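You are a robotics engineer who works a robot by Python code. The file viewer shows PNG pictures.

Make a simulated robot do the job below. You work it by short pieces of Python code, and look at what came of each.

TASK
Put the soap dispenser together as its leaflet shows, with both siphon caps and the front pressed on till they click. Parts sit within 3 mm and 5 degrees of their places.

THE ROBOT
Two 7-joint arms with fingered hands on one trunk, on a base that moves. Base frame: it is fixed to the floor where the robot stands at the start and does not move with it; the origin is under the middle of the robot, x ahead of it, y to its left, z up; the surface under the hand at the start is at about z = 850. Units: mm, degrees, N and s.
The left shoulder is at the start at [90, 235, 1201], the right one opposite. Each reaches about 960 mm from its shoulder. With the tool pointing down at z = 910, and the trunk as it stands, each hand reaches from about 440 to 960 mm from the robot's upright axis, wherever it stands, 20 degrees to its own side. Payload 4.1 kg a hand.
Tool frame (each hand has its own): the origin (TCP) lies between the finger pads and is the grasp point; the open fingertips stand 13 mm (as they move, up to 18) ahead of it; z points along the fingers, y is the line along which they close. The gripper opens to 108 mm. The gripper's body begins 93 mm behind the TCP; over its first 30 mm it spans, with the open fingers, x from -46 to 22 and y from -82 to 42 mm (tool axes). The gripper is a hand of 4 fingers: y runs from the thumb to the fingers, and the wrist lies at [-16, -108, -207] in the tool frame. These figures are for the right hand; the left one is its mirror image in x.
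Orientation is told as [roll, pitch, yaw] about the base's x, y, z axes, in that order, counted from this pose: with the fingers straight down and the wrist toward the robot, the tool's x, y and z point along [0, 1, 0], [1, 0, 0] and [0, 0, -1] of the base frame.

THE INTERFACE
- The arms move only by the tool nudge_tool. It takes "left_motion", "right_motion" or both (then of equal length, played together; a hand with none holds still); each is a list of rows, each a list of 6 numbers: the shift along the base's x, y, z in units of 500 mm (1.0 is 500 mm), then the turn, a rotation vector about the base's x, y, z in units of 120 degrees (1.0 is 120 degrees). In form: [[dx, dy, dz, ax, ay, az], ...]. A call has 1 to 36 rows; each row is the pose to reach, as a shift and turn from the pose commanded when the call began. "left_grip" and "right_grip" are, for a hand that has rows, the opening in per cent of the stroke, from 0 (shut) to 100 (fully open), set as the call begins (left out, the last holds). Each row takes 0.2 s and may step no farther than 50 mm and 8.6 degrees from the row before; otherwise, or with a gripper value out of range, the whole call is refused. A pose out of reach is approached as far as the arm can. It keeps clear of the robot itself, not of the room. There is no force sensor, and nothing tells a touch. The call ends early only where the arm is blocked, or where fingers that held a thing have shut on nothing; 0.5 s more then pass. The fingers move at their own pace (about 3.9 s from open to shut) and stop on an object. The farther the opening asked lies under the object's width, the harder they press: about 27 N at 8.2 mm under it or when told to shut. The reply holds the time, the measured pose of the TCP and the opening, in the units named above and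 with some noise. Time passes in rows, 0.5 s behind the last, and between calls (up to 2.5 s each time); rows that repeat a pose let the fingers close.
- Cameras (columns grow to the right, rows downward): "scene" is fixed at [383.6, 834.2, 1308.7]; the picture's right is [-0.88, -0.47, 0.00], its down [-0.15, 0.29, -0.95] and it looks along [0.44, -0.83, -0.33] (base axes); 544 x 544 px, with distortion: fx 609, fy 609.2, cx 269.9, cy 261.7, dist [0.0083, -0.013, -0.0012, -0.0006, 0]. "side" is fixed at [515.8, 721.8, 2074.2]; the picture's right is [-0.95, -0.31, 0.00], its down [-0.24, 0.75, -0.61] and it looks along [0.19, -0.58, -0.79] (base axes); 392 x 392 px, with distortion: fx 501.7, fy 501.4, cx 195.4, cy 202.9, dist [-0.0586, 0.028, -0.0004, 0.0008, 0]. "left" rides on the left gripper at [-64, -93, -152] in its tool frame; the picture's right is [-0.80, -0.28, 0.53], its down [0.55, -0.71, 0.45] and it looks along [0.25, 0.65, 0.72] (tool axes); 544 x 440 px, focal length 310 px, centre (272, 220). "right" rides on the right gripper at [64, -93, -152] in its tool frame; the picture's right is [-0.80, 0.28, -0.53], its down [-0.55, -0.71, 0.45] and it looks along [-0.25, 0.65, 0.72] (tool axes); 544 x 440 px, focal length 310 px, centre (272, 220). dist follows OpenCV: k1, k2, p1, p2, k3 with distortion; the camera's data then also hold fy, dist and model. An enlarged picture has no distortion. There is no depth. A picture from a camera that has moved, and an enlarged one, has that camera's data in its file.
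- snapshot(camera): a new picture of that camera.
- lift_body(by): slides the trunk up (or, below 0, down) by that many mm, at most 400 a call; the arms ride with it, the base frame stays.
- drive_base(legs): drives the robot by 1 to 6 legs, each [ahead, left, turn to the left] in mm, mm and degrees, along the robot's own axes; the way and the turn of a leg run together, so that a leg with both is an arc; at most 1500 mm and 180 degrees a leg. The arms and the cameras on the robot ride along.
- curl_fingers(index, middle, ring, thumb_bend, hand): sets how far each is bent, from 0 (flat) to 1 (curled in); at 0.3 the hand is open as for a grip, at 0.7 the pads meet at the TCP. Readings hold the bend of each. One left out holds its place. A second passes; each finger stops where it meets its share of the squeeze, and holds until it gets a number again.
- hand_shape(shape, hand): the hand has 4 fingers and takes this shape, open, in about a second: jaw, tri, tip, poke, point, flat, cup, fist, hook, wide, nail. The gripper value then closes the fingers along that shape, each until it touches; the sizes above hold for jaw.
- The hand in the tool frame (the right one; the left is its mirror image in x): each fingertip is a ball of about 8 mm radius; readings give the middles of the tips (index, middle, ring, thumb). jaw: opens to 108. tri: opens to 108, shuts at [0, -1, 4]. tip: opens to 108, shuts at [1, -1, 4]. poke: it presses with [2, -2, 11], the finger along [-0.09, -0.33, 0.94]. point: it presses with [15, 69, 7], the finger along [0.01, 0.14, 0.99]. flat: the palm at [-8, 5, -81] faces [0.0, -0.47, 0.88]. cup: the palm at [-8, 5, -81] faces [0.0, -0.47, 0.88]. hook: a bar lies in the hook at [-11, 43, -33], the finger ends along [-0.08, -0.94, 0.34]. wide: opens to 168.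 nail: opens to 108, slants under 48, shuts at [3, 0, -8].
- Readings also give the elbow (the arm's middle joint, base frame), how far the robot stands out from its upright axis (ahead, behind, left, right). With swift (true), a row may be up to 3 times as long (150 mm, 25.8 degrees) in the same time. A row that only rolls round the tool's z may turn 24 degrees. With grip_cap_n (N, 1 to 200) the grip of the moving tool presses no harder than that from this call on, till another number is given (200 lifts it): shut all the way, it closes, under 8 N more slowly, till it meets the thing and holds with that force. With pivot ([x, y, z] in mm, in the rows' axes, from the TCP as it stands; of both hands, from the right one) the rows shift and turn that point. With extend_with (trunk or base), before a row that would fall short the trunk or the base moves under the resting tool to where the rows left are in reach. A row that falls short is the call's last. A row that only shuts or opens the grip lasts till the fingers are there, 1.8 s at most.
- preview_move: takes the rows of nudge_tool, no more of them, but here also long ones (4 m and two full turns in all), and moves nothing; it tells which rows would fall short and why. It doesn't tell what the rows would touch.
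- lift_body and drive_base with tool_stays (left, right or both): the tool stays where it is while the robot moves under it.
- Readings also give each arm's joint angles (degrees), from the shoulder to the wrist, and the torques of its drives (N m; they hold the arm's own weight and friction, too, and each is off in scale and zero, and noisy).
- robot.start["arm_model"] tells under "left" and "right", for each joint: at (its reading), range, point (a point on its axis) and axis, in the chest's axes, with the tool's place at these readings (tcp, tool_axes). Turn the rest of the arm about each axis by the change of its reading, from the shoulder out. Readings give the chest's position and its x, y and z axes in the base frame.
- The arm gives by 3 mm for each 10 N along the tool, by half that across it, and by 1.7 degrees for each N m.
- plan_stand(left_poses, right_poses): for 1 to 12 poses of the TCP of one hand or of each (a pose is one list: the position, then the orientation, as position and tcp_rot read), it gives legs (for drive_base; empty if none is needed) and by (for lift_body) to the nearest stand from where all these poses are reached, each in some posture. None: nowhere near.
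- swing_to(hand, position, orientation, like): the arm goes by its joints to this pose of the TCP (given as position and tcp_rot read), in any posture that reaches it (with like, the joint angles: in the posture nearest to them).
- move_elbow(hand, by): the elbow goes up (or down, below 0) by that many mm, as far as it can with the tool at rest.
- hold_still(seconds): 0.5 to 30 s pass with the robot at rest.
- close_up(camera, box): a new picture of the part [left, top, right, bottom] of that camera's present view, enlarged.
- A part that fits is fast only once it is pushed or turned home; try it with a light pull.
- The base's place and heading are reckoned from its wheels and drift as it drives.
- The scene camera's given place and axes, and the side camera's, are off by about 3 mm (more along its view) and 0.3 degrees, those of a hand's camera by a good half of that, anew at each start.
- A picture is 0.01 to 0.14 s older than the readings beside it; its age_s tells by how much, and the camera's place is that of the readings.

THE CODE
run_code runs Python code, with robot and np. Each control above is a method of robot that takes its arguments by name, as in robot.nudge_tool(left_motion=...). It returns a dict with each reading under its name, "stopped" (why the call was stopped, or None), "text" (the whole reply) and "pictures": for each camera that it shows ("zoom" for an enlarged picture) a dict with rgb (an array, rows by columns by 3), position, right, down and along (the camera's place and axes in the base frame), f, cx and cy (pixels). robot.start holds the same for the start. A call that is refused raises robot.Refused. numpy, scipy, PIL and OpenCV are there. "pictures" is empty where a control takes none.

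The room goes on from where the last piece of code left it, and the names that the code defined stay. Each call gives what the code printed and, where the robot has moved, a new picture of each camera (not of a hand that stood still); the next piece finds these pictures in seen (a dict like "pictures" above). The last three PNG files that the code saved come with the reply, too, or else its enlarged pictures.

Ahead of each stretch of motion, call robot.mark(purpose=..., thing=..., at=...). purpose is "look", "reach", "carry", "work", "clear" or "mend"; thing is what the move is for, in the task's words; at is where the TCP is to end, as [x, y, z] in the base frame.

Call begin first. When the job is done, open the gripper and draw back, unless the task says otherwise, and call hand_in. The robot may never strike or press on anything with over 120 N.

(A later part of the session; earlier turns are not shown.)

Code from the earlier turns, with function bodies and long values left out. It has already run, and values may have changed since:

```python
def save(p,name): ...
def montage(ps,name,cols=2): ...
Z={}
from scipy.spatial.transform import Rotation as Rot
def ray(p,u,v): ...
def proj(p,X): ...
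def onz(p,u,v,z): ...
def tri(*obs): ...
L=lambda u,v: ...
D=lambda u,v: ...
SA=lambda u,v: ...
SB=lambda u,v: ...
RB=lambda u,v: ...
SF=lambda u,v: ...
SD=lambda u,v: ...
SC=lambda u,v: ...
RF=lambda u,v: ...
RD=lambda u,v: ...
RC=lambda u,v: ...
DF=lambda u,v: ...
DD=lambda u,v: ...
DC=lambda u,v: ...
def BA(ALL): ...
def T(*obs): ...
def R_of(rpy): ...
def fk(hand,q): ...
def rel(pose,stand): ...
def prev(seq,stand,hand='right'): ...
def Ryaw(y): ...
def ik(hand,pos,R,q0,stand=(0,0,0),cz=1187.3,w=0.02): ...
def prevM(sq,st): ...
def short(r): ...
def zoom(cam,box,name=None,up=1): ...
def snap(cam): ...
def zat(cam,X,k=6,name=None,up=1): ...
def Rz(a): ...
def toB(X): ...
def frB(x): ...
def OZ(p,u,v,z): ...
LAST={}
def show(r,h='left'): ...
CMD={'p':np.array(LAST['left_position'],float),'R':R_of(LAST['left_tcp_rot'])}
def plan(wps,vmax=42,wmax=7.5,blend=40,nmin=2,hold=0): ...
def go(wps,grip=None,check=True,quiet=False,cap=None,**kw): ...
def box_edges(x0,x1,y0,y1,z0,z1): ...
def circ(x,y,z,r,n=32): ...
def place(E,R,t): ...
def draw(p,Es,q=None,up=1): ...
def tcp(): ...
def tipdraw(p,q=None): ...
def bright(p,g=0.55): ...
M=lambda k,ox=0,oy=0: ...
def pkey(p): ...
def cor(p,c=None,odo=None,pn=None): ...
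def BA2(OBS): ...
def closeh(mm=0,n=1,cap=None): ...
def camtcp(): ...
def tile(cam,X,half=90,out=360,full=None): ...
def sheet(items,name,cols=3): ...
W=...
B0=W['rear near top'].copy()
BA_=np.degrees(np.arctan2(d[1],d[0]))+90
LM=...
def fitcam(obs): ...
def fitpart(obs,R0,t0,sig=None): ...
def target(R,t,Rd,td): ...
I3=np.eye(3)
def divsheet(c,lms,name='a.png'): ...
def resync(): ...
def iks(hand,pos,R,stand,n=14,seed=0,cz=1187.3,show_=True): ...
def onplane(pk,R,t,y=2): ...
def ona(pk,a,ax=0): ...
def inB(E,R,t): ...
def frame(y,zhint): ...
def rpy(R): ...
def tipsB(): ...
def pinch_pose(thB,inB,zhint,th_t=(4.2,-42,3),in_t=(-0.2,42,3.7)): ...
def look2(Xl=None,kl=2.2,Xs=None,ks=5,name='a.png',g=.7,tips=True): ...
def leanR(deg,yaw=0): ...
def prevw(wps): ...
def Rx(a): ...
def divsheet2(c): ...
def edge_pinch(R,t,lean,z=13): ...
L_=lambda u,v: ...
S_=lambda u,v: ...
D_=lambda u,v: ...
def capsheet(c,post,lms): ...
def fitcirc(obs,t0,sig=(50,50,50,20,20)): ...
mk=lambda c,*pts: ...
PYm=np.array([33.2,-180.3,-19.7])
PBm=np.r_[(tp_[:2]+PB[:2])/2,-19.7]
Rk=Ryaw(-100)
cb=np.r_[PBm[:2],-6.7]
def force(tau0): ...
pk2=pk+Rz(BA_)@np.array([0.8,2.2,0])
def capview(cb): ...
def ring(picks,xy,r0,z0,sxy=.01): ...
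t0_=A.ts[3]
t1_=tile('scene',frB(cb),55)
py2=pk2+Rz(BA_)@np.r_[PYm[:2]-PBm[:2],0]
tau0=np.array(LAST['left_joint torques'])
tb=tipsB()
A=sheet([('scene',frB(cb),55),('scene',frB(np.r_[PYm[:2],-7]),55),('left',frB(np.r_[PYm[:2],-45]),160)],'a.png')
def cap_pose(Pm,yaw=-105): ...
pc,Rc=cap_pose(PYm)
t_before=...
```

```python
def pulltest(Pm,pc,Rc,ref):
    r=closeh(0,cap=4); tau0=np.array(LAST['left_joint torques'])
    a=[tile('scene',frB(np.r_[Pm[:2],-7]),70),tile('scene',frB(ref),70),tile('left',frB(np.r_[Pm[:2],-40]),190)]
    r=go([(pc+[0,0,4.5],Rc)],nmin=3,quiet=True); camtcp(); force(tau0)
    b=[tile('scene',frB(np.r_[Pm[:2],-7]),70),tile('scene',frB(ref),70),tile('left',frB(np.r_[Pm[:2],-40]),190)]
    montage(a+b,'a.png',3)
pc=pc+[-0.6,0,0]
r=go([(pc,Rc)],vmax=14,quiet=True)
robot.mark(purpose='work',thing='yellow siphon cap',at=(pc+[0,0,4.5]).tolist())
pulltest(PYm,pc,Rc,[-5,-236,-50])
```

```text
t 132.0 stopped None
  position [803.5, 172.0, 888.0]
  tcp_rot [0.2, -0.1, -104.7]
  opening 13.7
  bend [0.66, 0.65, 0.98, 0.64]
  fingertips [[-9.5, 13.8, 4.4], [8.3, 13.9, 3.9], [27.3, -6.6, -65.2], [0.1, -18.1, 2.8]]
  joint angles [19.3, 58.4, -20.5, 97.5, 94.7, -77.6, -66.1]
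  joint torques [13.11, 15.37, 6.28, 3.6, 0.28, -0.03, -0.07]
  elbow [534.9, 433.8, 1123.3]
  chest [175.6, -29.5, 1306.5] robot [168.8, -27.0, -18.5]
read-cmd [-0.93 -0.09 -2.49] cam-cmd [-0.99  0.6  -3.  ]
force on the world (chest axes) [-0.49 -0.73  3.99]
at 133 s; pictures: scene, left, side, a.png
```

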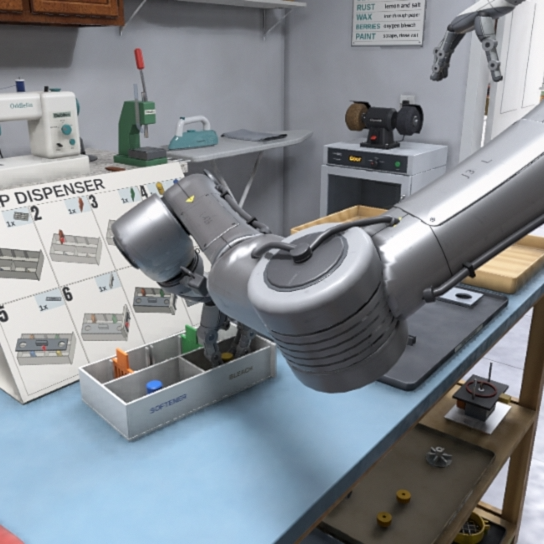

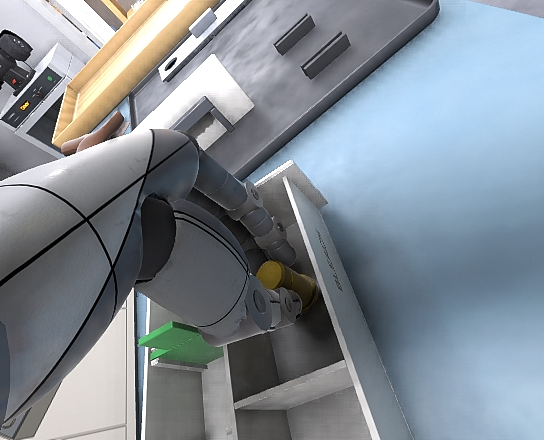

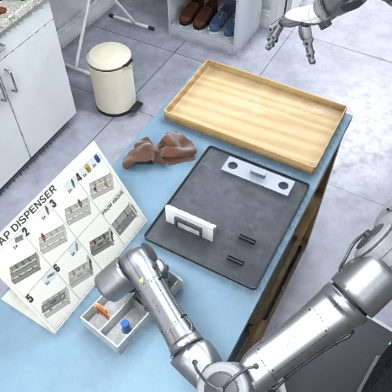

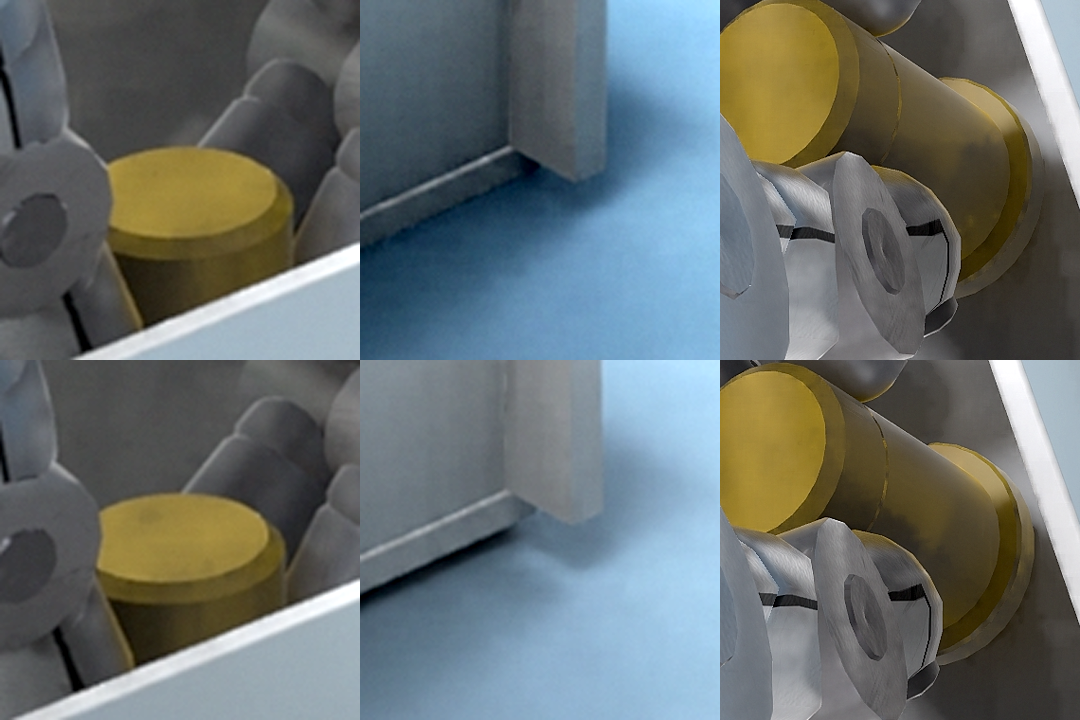

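```python
r=go([(pc,Rc)],nmin=2,quiet=True)
r=closeh(28,cap=200); assert LAST['left_opening']>20
pcb,_=cap_pose(PBm); pcb=pcb+[-0.4,0,0]
robot.mark(purpose='reach',thing='blue siphon cap',at=pcb.tolist())
r=go([(pc+[0,0,50],Rc),(pcb+[0,0,50],Rc),(pcb,Rc)],vmax=18,blend=16,quiet=True)
robot.mark(purpose='work',thing='blue siphon cap',at=(pcb+[0,0,4.5]).tolist())
pulltest(PBm,pcb,Rc,[0,0,-50])
```

```text
t 135.5 stopped None
  position [805.4, 173.0, 886.6]
  tcp_rot [0.2, -0.1, -104.7]
  opening 26.5
  bend [0.6, 0.6, 0.95, 0.61]
  fingertips [[-10.0, 20.5, 4.2], [10.4, 21.6, 4.0], [27.4, -7.7, -60.5], [0.8, -21.6, 2.7]]
  joint angles [19.4, 58.3, -20.5, 97.2, 94.7, -77.6, -66.4]
  joint torques [14.26, 14.98, 6.62, 3.94, 0.17, 0.03, -0.11]
  elbow [538.2, 430.4, 1124.8]
  chest [175.6, -29.5, 1306.5] robot [168.8, -27.0, -18.5]
t 140.5 stopped None
  position [844.5, 287.0, 887.2]
  tcp_rot [0.2, -0.1, -104.8]
  opening 11.2
  bend [0.66, 0.64, 0.98, 0.66]
  fingertips [[-9.2, 12.9, 3.5], [9.9, 14.5, 4.3], [27.4, -6.7, -65.9], [0.1, -16.4, 3.8]]
  joint angles [21.5, 61.5, -16.9, 78.4, 100.7, -85.3, -84.0]
  joint torques [14.55, 17.51, 6.71, 3.61, 0.52, -0.02, -0.11]
  elbow [546.2, 437.9, 1145.2]
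  chest [176.4, -27.2, 1306.8] robot [168.8, -27.0, -18.5]
read-cmd [-0.74  0.23 -2.49] cam-cmd [-1.19 -2.64 -1.4 ]
force on the world (chest axes) [-0.96  0.52  2.81]
at 142 s; pictures: scene, left, side, a.png
```

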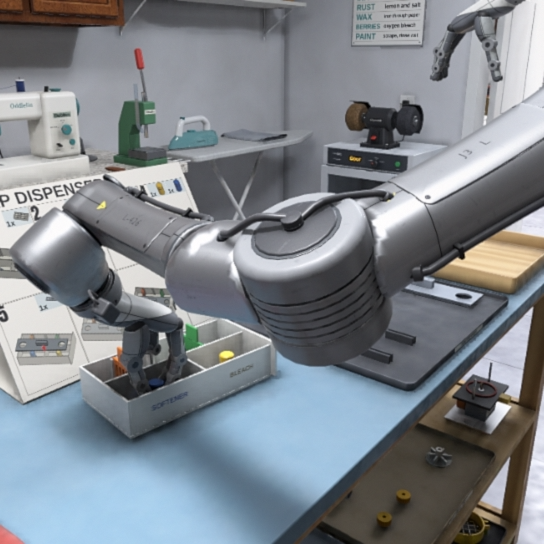

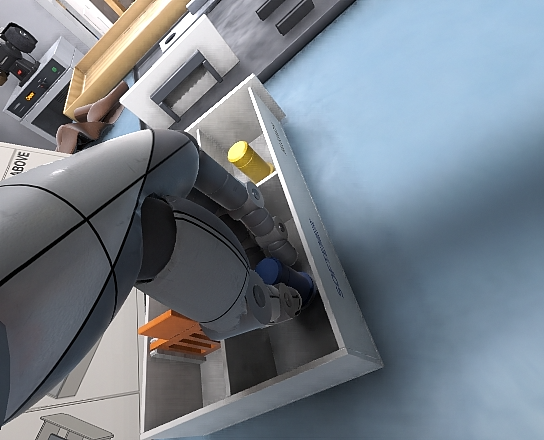

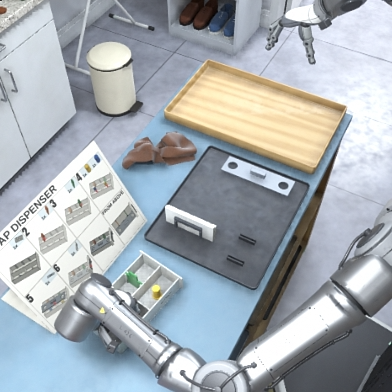

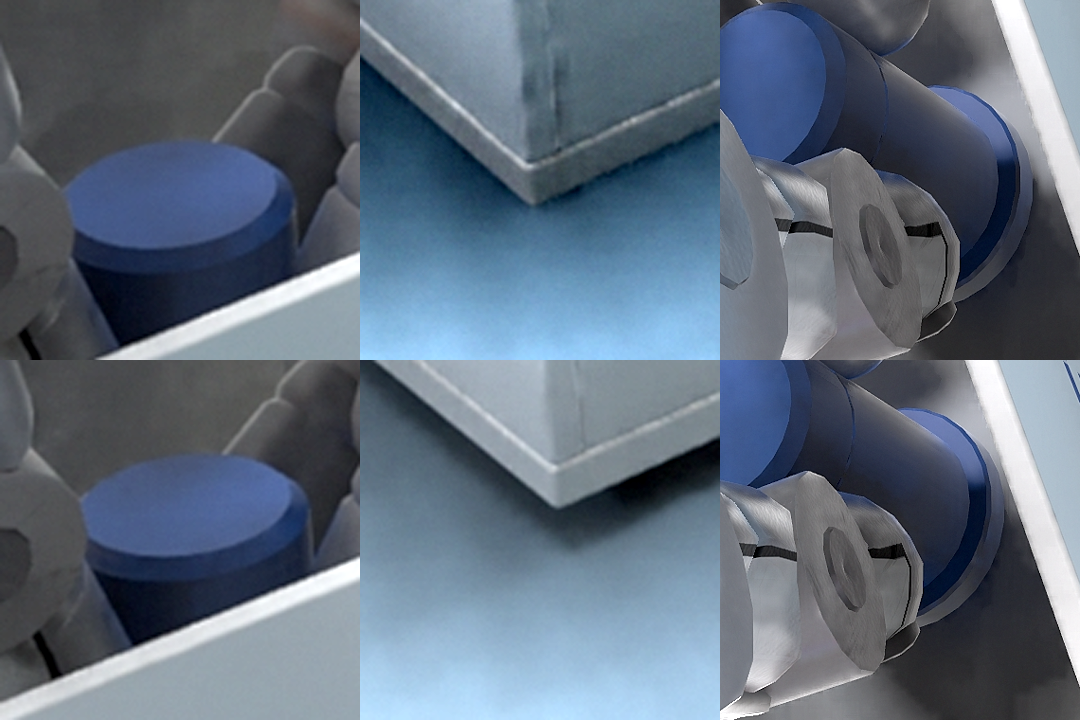

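```python
r=go([(pcb,Rc)],nmin=2,quiet=True)
robot.mark(purpose='clear',thing='blue siphon cap',at=(pcb+[0,0,60]).tolist())
r=closeh(28,cap=200); assert LAST['left_opening']>20
cs=np.array([W['cover c%d'%i] for i in (1,2,3,4)]); print(cs,W['hole1'],W['hole2'])
CC=cs.mean(0); d=cs[0]+cs[1]-cs[2]-cs[3]; CA=np.degrees(np.arctan2(d[1],d[0])); print(CC,CA,(cs-CC)@Rz(CA),(np.array([W['hole1'],W['hole2']])-CC)@Rz(CA))
Z['s_h']=zat('scene',CC+[0,0,3],12); Z['d_h']=zat('side',CC+[0,0,5],12); Z['r_h']=zat('right',CC+[0,0,5],8)
COV=box_edges(-115.2,115.2,-32.3,32.3,-3,0)+box_edges(-24,24,-7,7,0,15)
montage([draw(Z[k],[place(COV,Rz(CA),CC)]) for k in ('s_h','d_h','r_h','r8_cov')],'a.png')
```

```text
t 144.0 stopped None
  position [845.6, 284.8, 885.7]
  tcp_rot [0.2, -0.1, -104.7]
  opening 28.5
  bend [0.59, 0.6, 0.96, 0.59]
  fingertips [[-9.3, 22.0, 3.5], [8.6, 22.5, 3.8], [26.8, -8.5, -60.2], [1.0, -23.0, 3.6]]
  joint angles [21.5, 61.4, -16.9, 78.7, 100.7, -85.3, -83.7]
  joint torques [14.01, 18.16, 6.21, 3.44, 0.31, -0.16, -0.1]
  elbow [544.4, 440.6, 1147.9]
  chest [176.4, -27.4, 1306.7] robot [168.8, -27.0, -18.5]
[[ 771.81 -313.34  862.12]
 [ 760.65 -377.18  862.23]
 [ 544.84 -273.44  862.26]
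 [ 533.69 -335.76  863.32]] [ 739.64 -340.52  862.27] [ 565.79 -309.13  862.55]
[ 652.75 -324.93  862.48] -10.156478822516648 [[ 115.15   32.4    -0.36]
 [ 115.43  -32.4    -0.25]
 [-115.3    31.66   -0.22]
 [-115.28  -31.66    0.84]] [[ 88.28  -0.02  -0.21]
 [-88.38   0.22   0.07]]
at 144 s; pictures: scene, left, side, a.png
```

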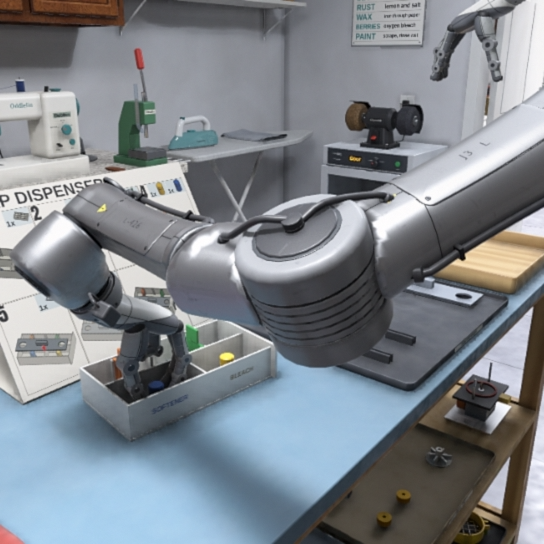

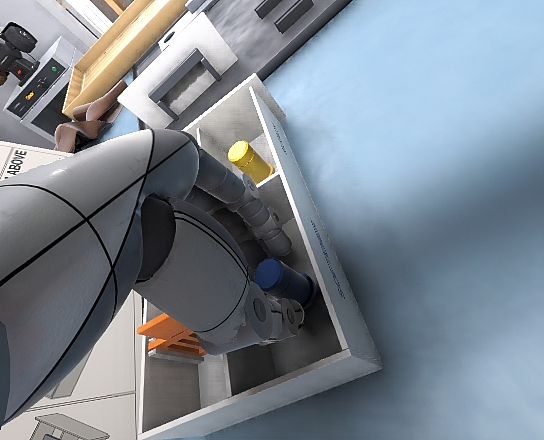

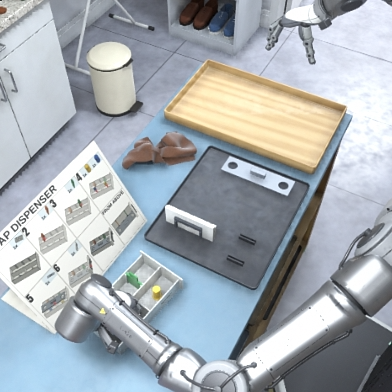

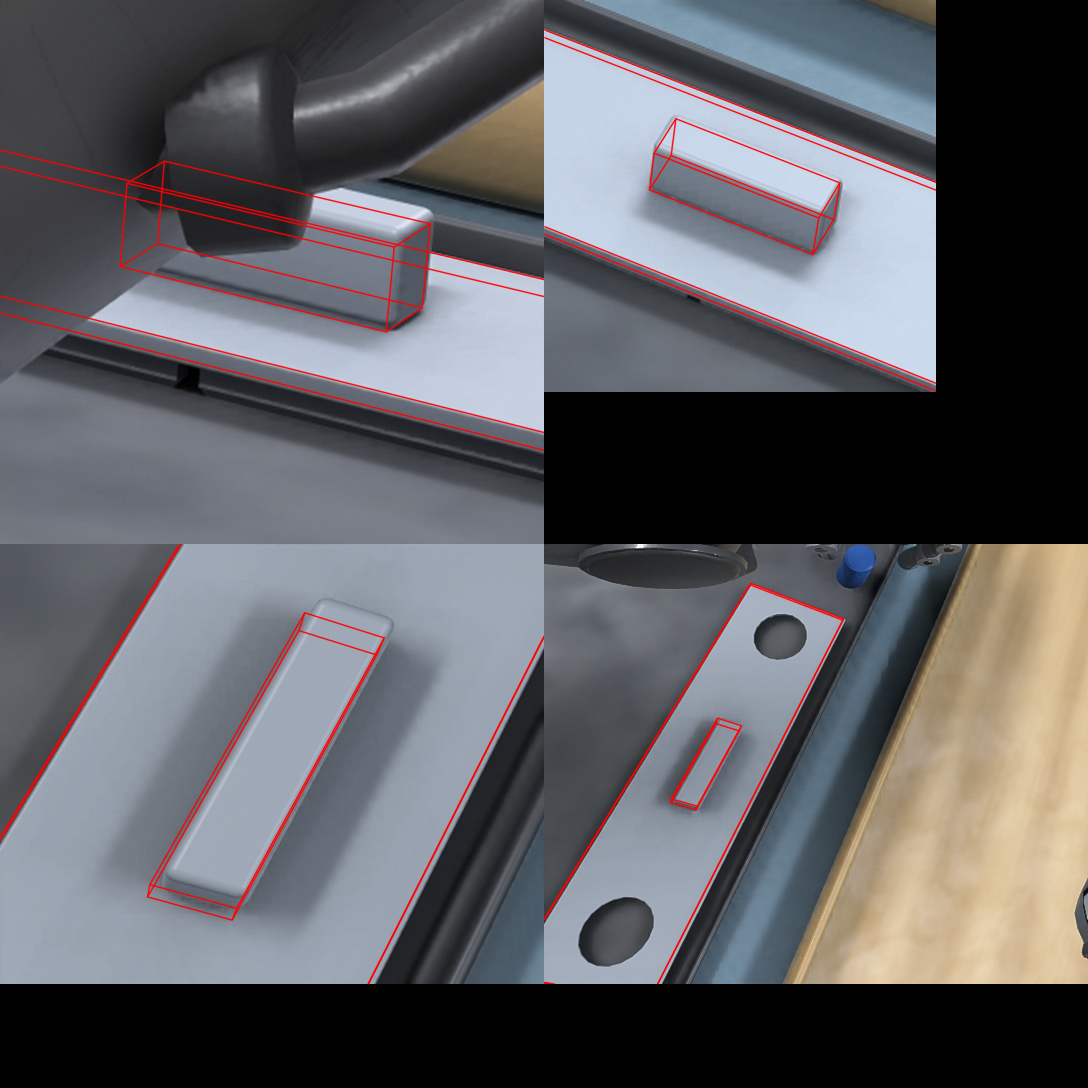

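```python
COV=box_edges(-115.3,115.3,-32.4,32.4,-3,0)+box_edges(-24,24,-7,7,0,17)
Rv=Ryaw(CA-90); pv=CC+[0,0,16]-Rv@np.array([0,0.3,0])+[0.8,0,0]
prevw([(CMD['p']+[0,0,90],CMD['R']),(pv+[0,0,90],Rv),(pv,Rv),(pv+[0,0,100],Rv),(frB([33,-120,80]),BA_),(frB([33,-120,15]),BA_)])
robot.mark(purpose='reach',thing='cover',at=pv.tolist())
r=go([(CMD['p']+[0,0,92],CMD['R']),(pv+[0,0,92],Rv),(pv+[0,0,24],Rv)],grip=28,blend=[35,32]); camtcp()
pl=zat('left',CC,2.5); pr=zat('right',CC+[0,0,15],5)
montage([draw(dict(p,**tipdraw(bright(p,.8))),[place(COV,Rz(CA),CC)]) for p in (pl,pr)],'a.png')
BK=['rear near top','rear far top','near wall front outer','flange near top in','flange far top in','cross near']
A=sheet([('scene',frB(LM[n]),50) for n in BK]+[('side',frB(LM[n]),40) for n in BK[:3]],'b.png')
```

```text
every row is in reach
21 rows; cmd [ 653.6  -324.63  902.48]
t 149.3 stopped None
  position [654.4, -323.3, 902.1]
  tcp_rot [-0.1, 0.0, -100.2]
  opening 29.1
  bend [0.59, 0.6, 0.95, 0.59]
  fingertips [[-9.3, 22.0, 3.5], [8.6, 22.5, 3.8], [26.4, -7.5, -60.2], [1.0, -23.0, 3.6]]
  joint angles [44.7, 13.9, -54.9, 97.0, 51.8, -68.4, -9.6]
  joint torques [18.32, -0.68, 5.01, 6.55, -0.56, 0.53, -0.11]
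  elbow [603.8, 108.7, 1051.7]
  chest [176.3, -30.5, 1307.4] robot [168.8, -27.0, -18.5]
read-cmd [ 0.8   1.33 -0.38] cam-cmd [-1.38  0.04 -0.99]
at 149 s; pictures: scene, left, side, a.png, b.png
```

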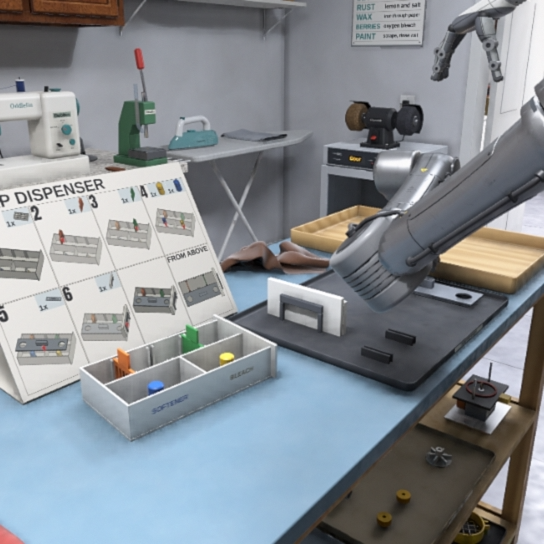

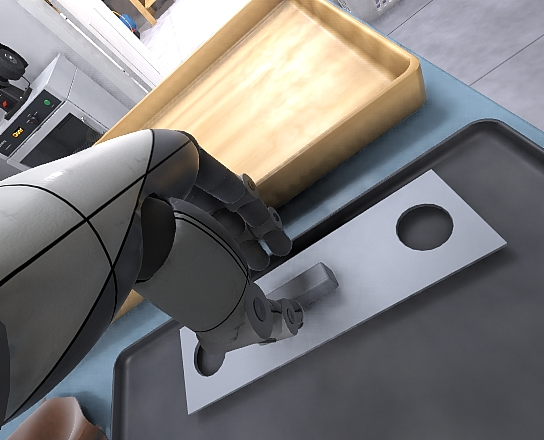

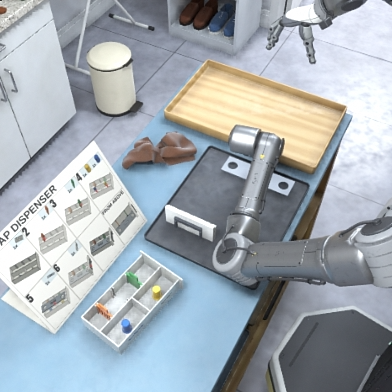

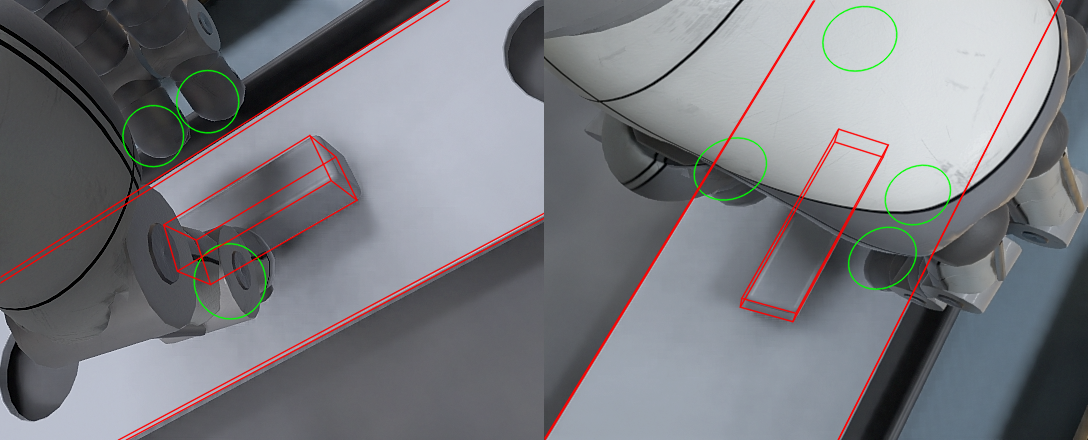

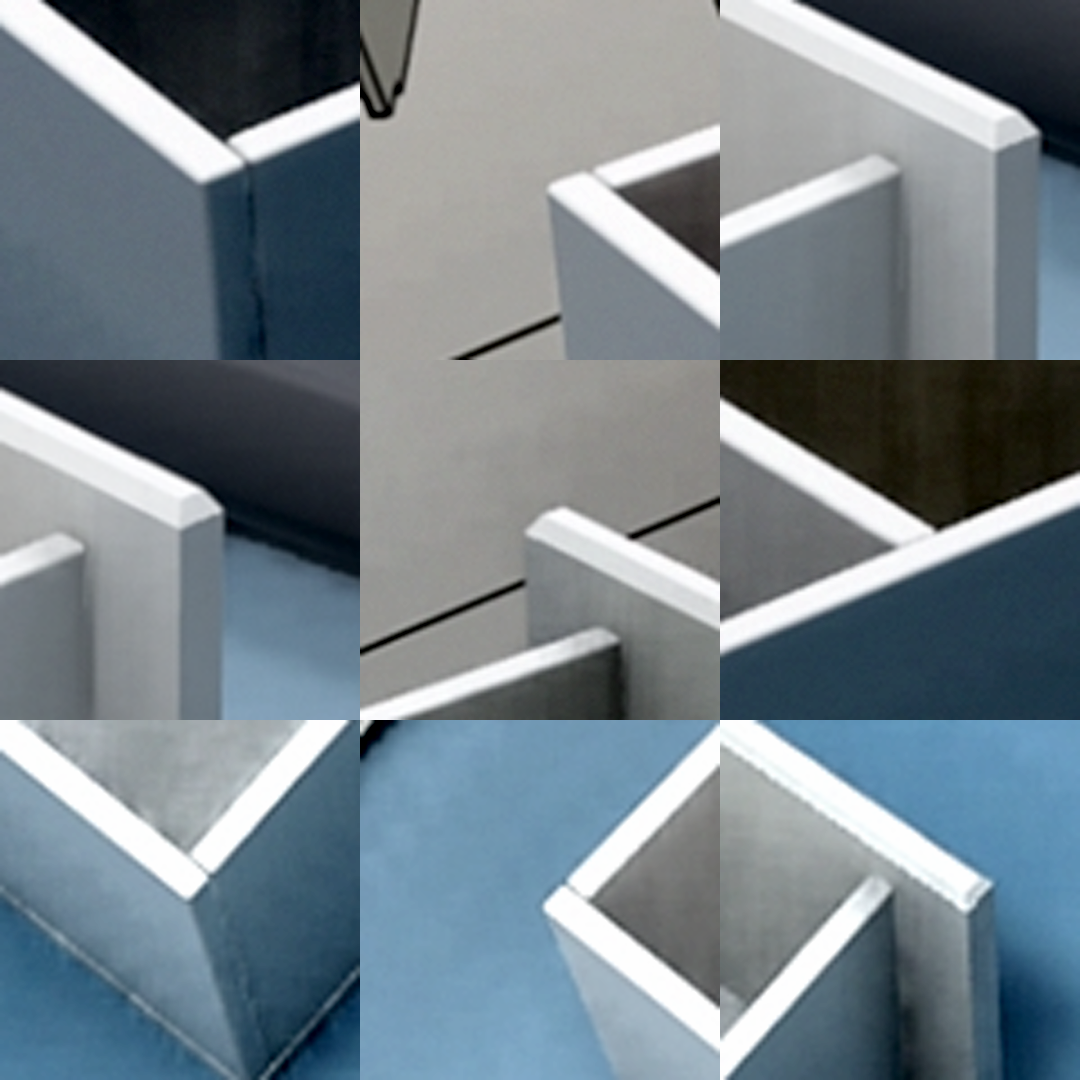

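```python
def relocate(obs):
    global B0,BA_
    R,t=fitpart([(LM[n],p) for n,p in obs],I3,np.zeros(3),sig=[20,20,.01,.001,.001,20])
    B0=frB(t); BA_=BA_+np.degrees(Rot.from_matrix(R).as_rotvec()[2]); print(B0,BA_)
relocate([('rear near top',A(203,183)),('rear far top',A(547,189)),('near wall front outer',A(899,169)),('flange near top in',A(180,529)),('flange far top in',A(525,532)),('cross near',A(918,537)),('rear near top',A(191,899)),('rear far top',A(543,905)),('near wall front outer',A(892,888))])
pv=pv+[-0.6,0,0]
r=go([(pv,Rv)],grip=22,vmax=10,quiet=True); camtcp()
r=closeh(0,cap=6)
pl=snap('left'); montage([draw(bright(pl,.8),[place(COV,Rz(CA),CC)]),bright(zat('left',CC+[0,0,10],4),.7)],'a.png')
```

```text
part t [-1.01 -0.91  0.  ] rotvec [-0.   -0.    0.53] res px [ 1. -0. -3. -1. -1.  2.  1.  1.  2.  3. -6. -3.  4. -2.  2.  2.  3. -3.] sd [0.14 0.1  0.01 0.   0.   0.04]
[833.8  350.4  900.39] -19.119722627294447
read-cmd [-1.4   1.23 -0.88] cam-cmd [-2.53  0.7  -0.45]
t 151.9 stopped None
  position [651.4, -323.4, 877.4]
  tcp_rot [-0.1, 0.1, -100.2]
  opening 10.1
  bend [0.66, 0.66, 0.98, 0.66]
  fingertips [[-8.8, 13.5, 3.2], [8.6, 13.1, 4.1], [26.7, -6.8, -65.1], [0.4, -14.2, 3.3]]
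  joint angles [43.4, 13.2, -56.1, 94.6, 51.0, -66.1, -11.1]
  joint torques [18.81, -1.5, 5.52, 6.44, -0.56, 0.59, -0.1]
  elbow [594.7, 110.7, 1046.5]
  chest [176.3, -30.5, 1307.4] robot [168.8, -27.0, -18.5]
at 152 s; pictures: scene, left, side, a.png
```

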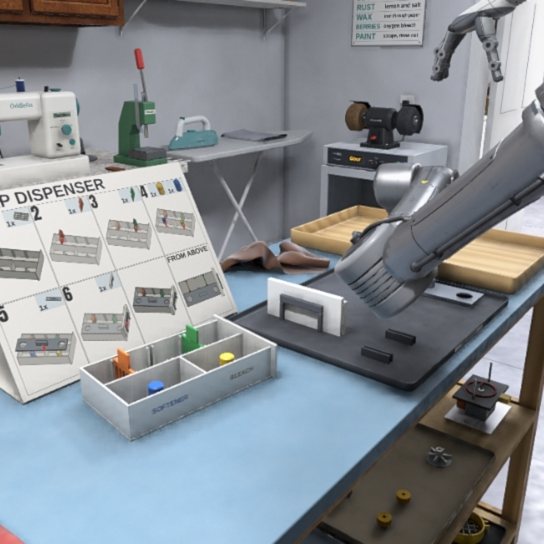

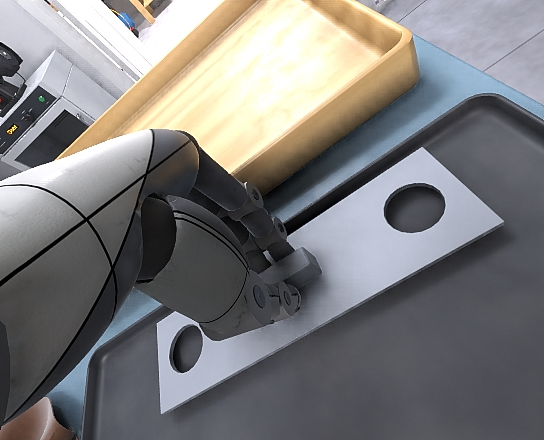

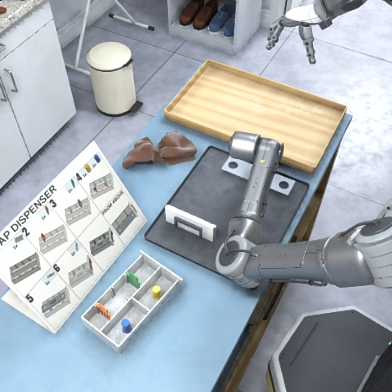

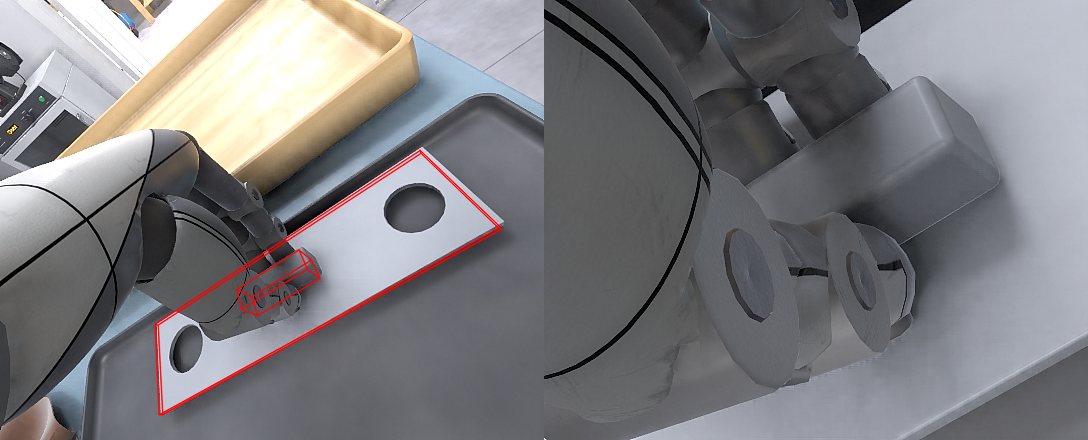

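```python
Rc0=Rz(CA-BA_); tc0=toB(CC); Rcov=Rz(90); c=np.array([33.3,-120,22.])
tg=target(Rc0,tc0,Rcov,c); tg=(tg[0]+[0,-1.5,0],tg[1]); print(tg[0],rpy(tg[1]))
robot.mark(purpose='carry',thing='cover',at=(tg[0]-[0,0,19]).tolist())
r=go([(CMD['p']+[0,4,108],CMD['R']),([tg[0][0]-3,tg[0][1],985],tg[1]),tg],vmax=34,wmax=6,blend=[45,22]); camtcp()
C1,C2,C3,C4=[115.3,32.4,0],[115.3,-32.4,0],[-115.3,32.4,0],[-115.3,-32.4,0]
def covsheet(c):
    w=lambda m:frB(Rcov@np.array(m)+c-[0,0,4])
    return sheet([('scene',w(m),65) for m in (C1,C2,C3)]+[('side',w(m),45) for m in (C1,C2,C3)]+[('left',w(m),150) for m in (C1,C3,C4)],'a.png')
A=covsheet(c)
```

```text
[825.71 224.91 938.39] [  0.     0.   -19.12]
23 rows; cmd [825.71 224.91 938.39]
t 157.8 stopped None
  position [825.3, 224.7, 937.9]
  tcp_rot [0.0, 0.0, -19.0]
  opening 10.5
  bend [0.66, 0.66, 1.0, 0.66]
  fingertips [[-8.8, 13.5, 3.2], [8.6, 13.1, 4.1], [27.4, -5.0, -71.0], [0.4, -14.2, 3.3]]
  joint angles [0.6, 51.8, -7.0, 120.2, 36.0, -70.6, 28.7]
  joint torques [9.67, 14.0, 6.46, 5.54, -1.09, 0.59, -0.11]
  elbow [441.6, 448.5, 1069.0]
  chest [176.1, -27.4, 1306.5] robot [168.8, -27.0, -18.5]
read-cmd [-0.41 -0.21 -0.49] cam-cmd [-1.18 -1.47 -1.49]
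at 158 s; pictures: scene, left, side, a.png
```

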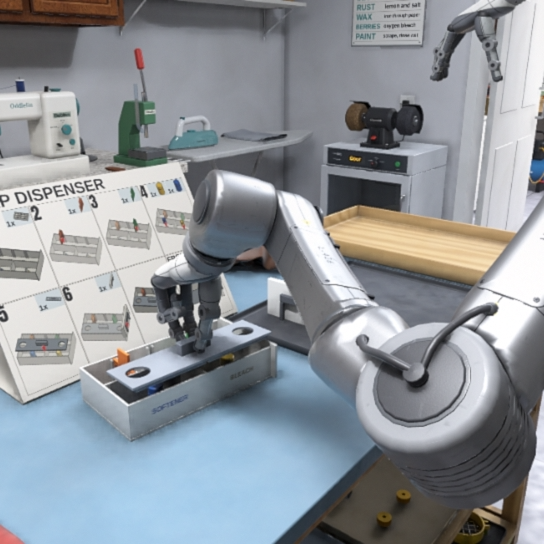

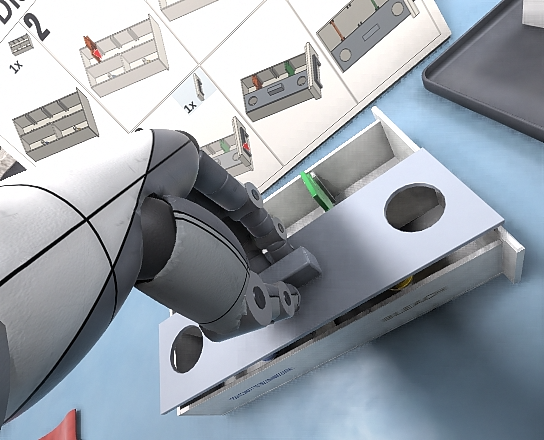

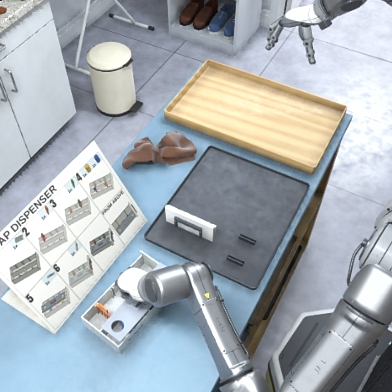

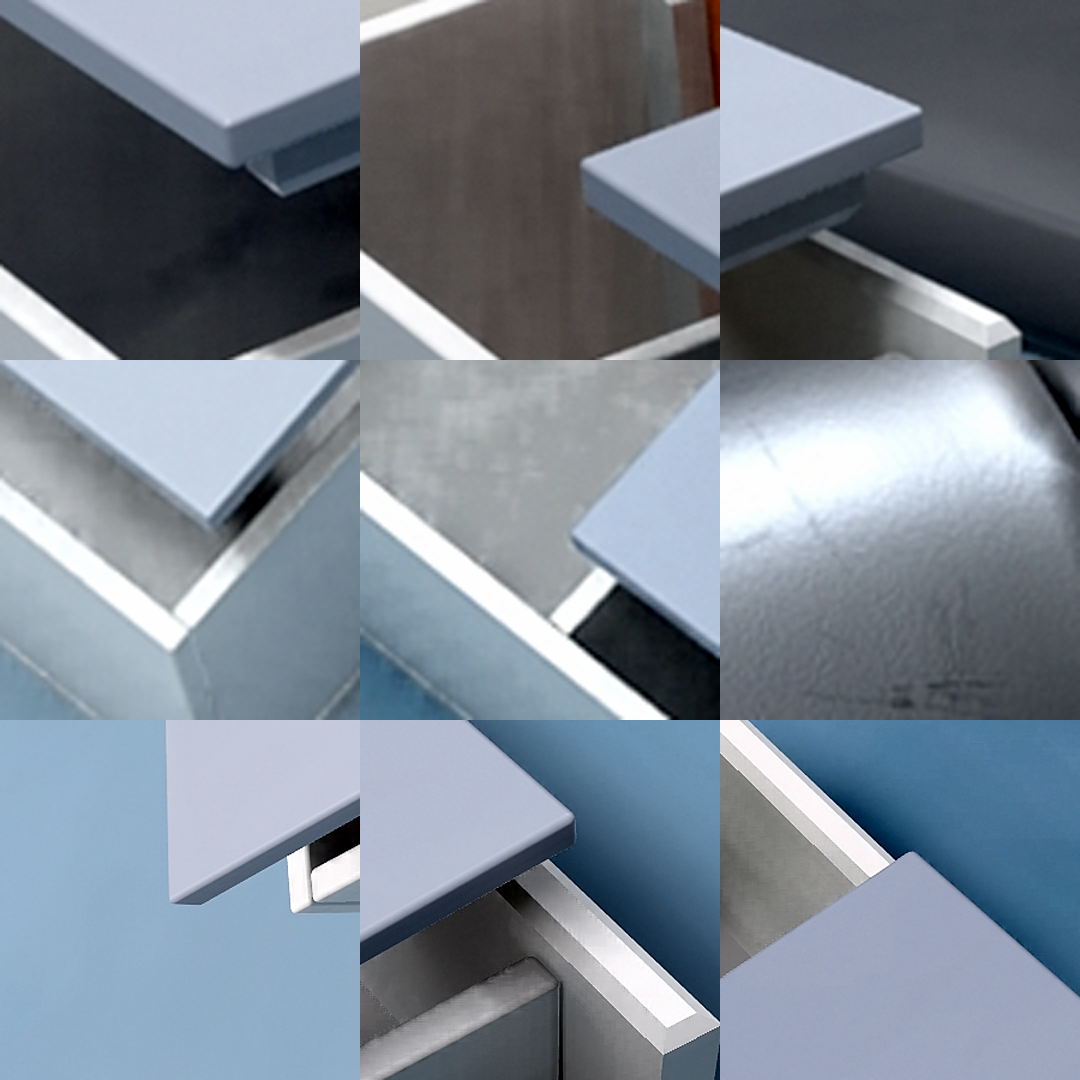

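```python
fitcam([('rear near top',A(293,911)),('near wall front outer',A(559,982)),('flange near top in',A(664,1055))])
R,t=fitpart([(C1,A(229,127)),(C2,A(582,161)),(C3,A(923,110)),(C1,A(211,517)),(C2,A(570,534)),(C1,A(169,901)),(C3,A(577,817)),(C4,A(911,850))],Rcov,c)
print(np.degrees(Rot.from_matrix(R@Rcov.T).as_rotvec()))
for m in (C1,C2,C3,C4): print(R@m+t)
Z['s_n']=zat('scene',frB([2,-120,10]),14); montage([bright(Z['s_n'],.6)],'a.png',1)
```

```text
cam fix [-0.04  1.42 -0.44 -0.01  0.01  0.08] res px [-1. -1. -2.  1.  2.  0.]
part t [  31.96 -122.43   21.78] rotvec [ 1.62  2.09 90.65] res px [-2. -0. -2.  2. -1.  2.  1. -1.  2. -2. -1.  2. -0. -0.  2. -2.] sd [0.14 0.11 0.19 0.08 0.23 0.06]
[-0.3   2.36  0.66]
[-1.75 -7.51 22.54]
[62.99 -6.77 19.87]
[   0.93 -238.09   23.69]
[  65.67 -237.35   21.01]
at 158 s; pictures: a.png
```

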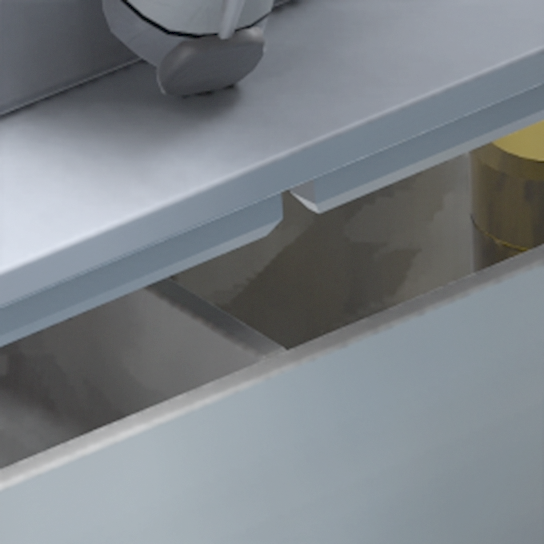

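```python
c=np.array([33.2,-119.9,12.]); t1=target(R,t,Rcov,c+[0,0,4]); t2=target(R,t,Rcov,c)
r=go([t1,t2],vmax=4,wmax=2,blend=2); camtcp()
A=covsheet(c)
```

```text
5 rows; cmd [827.06 227.02 928.67]
t 159.3 stopped None
  position [826.9, 226.6, 928.3]
  tcp_rot [0.4, -2.1, -19.5]
  opening 9.8
  bend [0.66, 0.66, 1.0, 0.66]
  fingertips [[-8.8, 13.5, 3.2], [8.6, 13.1, 4.1], [27.4, -5.0, -71.0], [0.4, -14.2, 3.3]]
  joint angles [-0.9, 50.8, -6.9, 119.4, 34.0, -67.3, 27.3]
  joint torques [9.34, 13.31, 5.98, 5.9, -1.02, 0.61, -0.06]
  elbow [431.0, 448.7, 1061.4]
  chest [176.0, -27.3, 1306.5] robot [168.8, -27.0, -18.5]
read-cmd [-0.16 -0.42 -0.37] cam-cmd [-0.03 -0.16 -0.72]
at 159 s; pictures: scene, left, side, a.png
```

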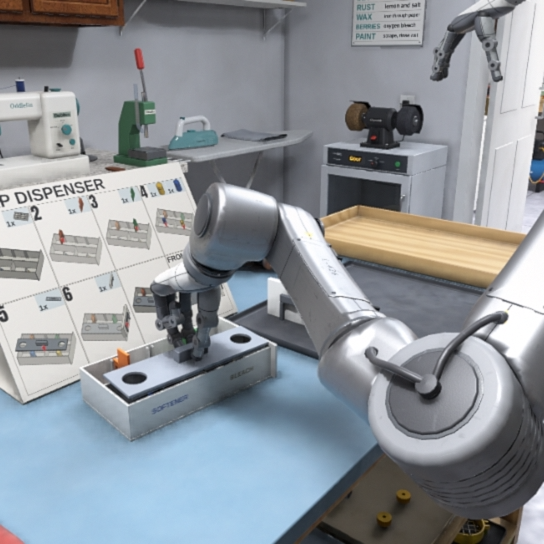

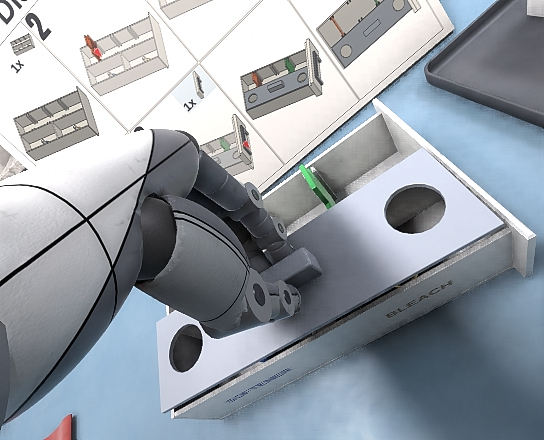

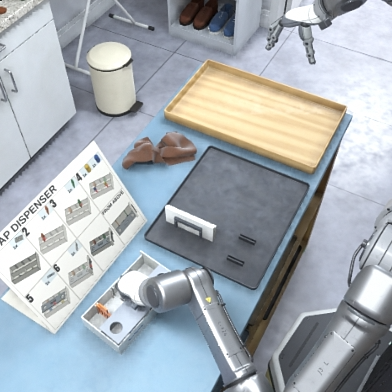

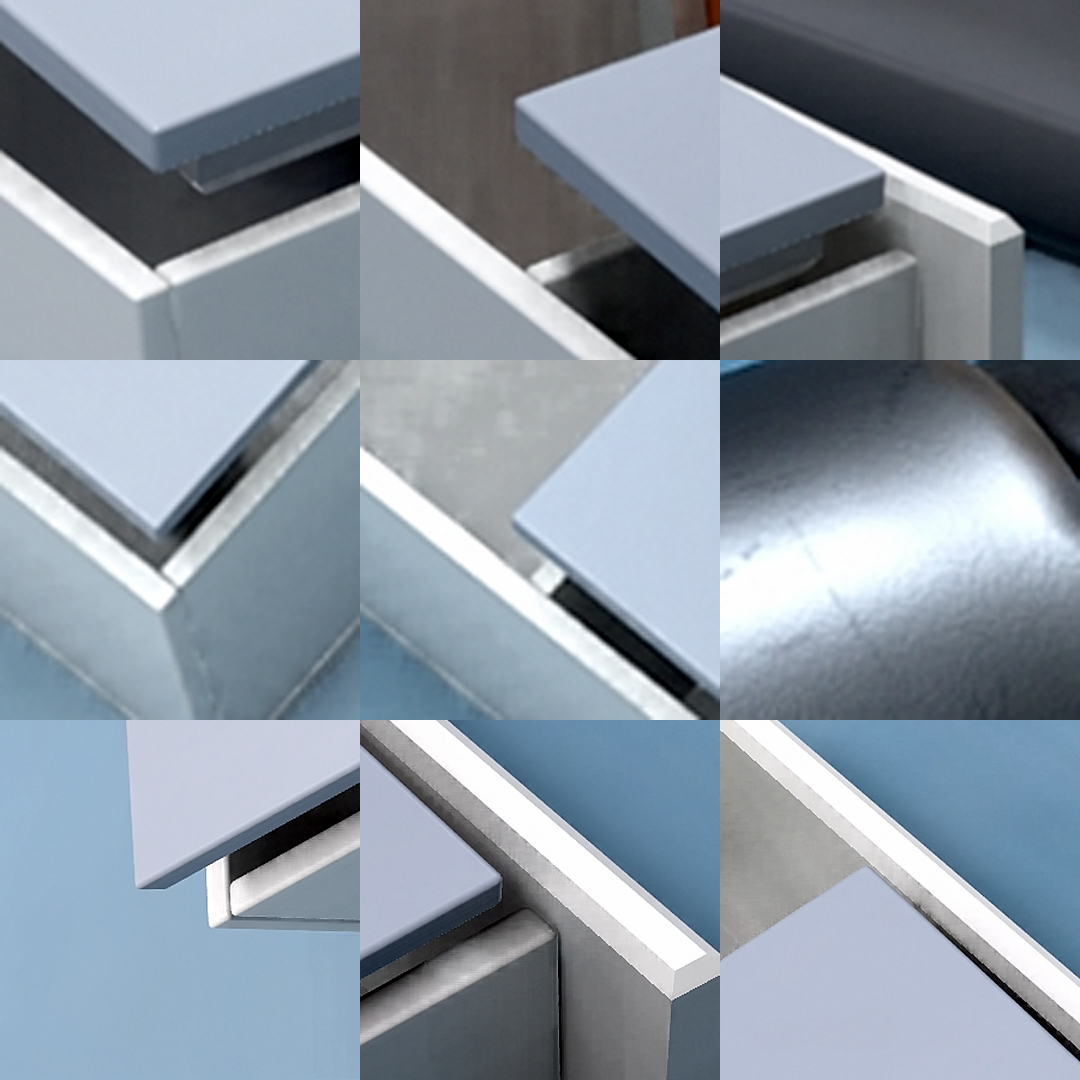

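```python
fitcam([('rear near top',A(210,926)),('near wall front outer',A(556,932)),('flange near top in',A(672,1000))])
R,t=fitpart([(C1,A(157,135)),(C2,A(516,104)),(C3,A(885,174)),(C1,A(158,531)),(C2,A(511,516)),(C1,A(135,887)),(C3,A(502,874)),(C4,A(867,864))],Rcov,c)
print(np.degrees(Rot.from_matrix(R@Rcov.T).as_rotvec()))
for m in (C1,C2,C3,C4): print(R@m+t)
assert np.linalg.norm((t-c)[:2])<2.2
tau0=np.array(LAST['left_joint torques'])
c=np.array([33.2,-120,2.]); t1=target(R,t,Rcov,c+[0,0,8.5]); t2=target(R,t,Rcov,c)
r=go([t1,t2],vmax=2.5,wmax=2,blend=1); camtcp(); force(tau0)
A=covsheet(c+[0,0,3])
```

```text
cam fix [ 0.33  1.21 -0.37 -0.01  0.02  0.05] res px [-0. -1. -2.  1.  2. -0.]
part t [  34.08 -118.75   11.71] rotvec [-1.36 -2.53 89.94] res px [-2. -1. -2.  0. -0. -0.  2. -3.  3.  1.  1.  0. -0.  2. -1. -1.] sd [0.14 0.11 0.19 0.09 0.24 0.06]
[ 0.75 -2.48 -0.05]
[ 1.77 -3.42 11.81]
[66.51 -3.49 14.61]
[   1.65 -234.      8.8 ]
[  66.39 -234.07   11.6 ]
7 rows; cmd [826.57 226.09 918.95]
t 161.2 stopped None
  position [824.6, 227.1, 919.7]
  tcp_rot [-0.1, 0.4, -19.5]
  opening 9.8
  bend [0.66, 0.66, 1.0, 0.66]
  fingertips [[-8.8, 13.5, 3.2], [8.6, 13.1, 4.1], [27.4, -5.0, -71.0], [0.4, -14.2, 3.3]]
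  joint angles [0.2, 51.0, -7.9, 118.0, 35.7, -68.5, 27.2]
  joint torques [9.15, 12.79, 5.39, 4.97, -0.82, 0.33, -0.14]
  elbow [438.8, 445.1, 1062.2]
  chest [175.7, -27.5, 1306.6] robot [168.8, -27.0, -18.5]
read-cmd [-1.97  1.01  0.75] cam-cmd [-1.67 -0.29  1.1 ]
force on the world (chest axes) [ 2.15  0.28 -2.85]
at 161 s; pictures: scene, left, side, a.png
```

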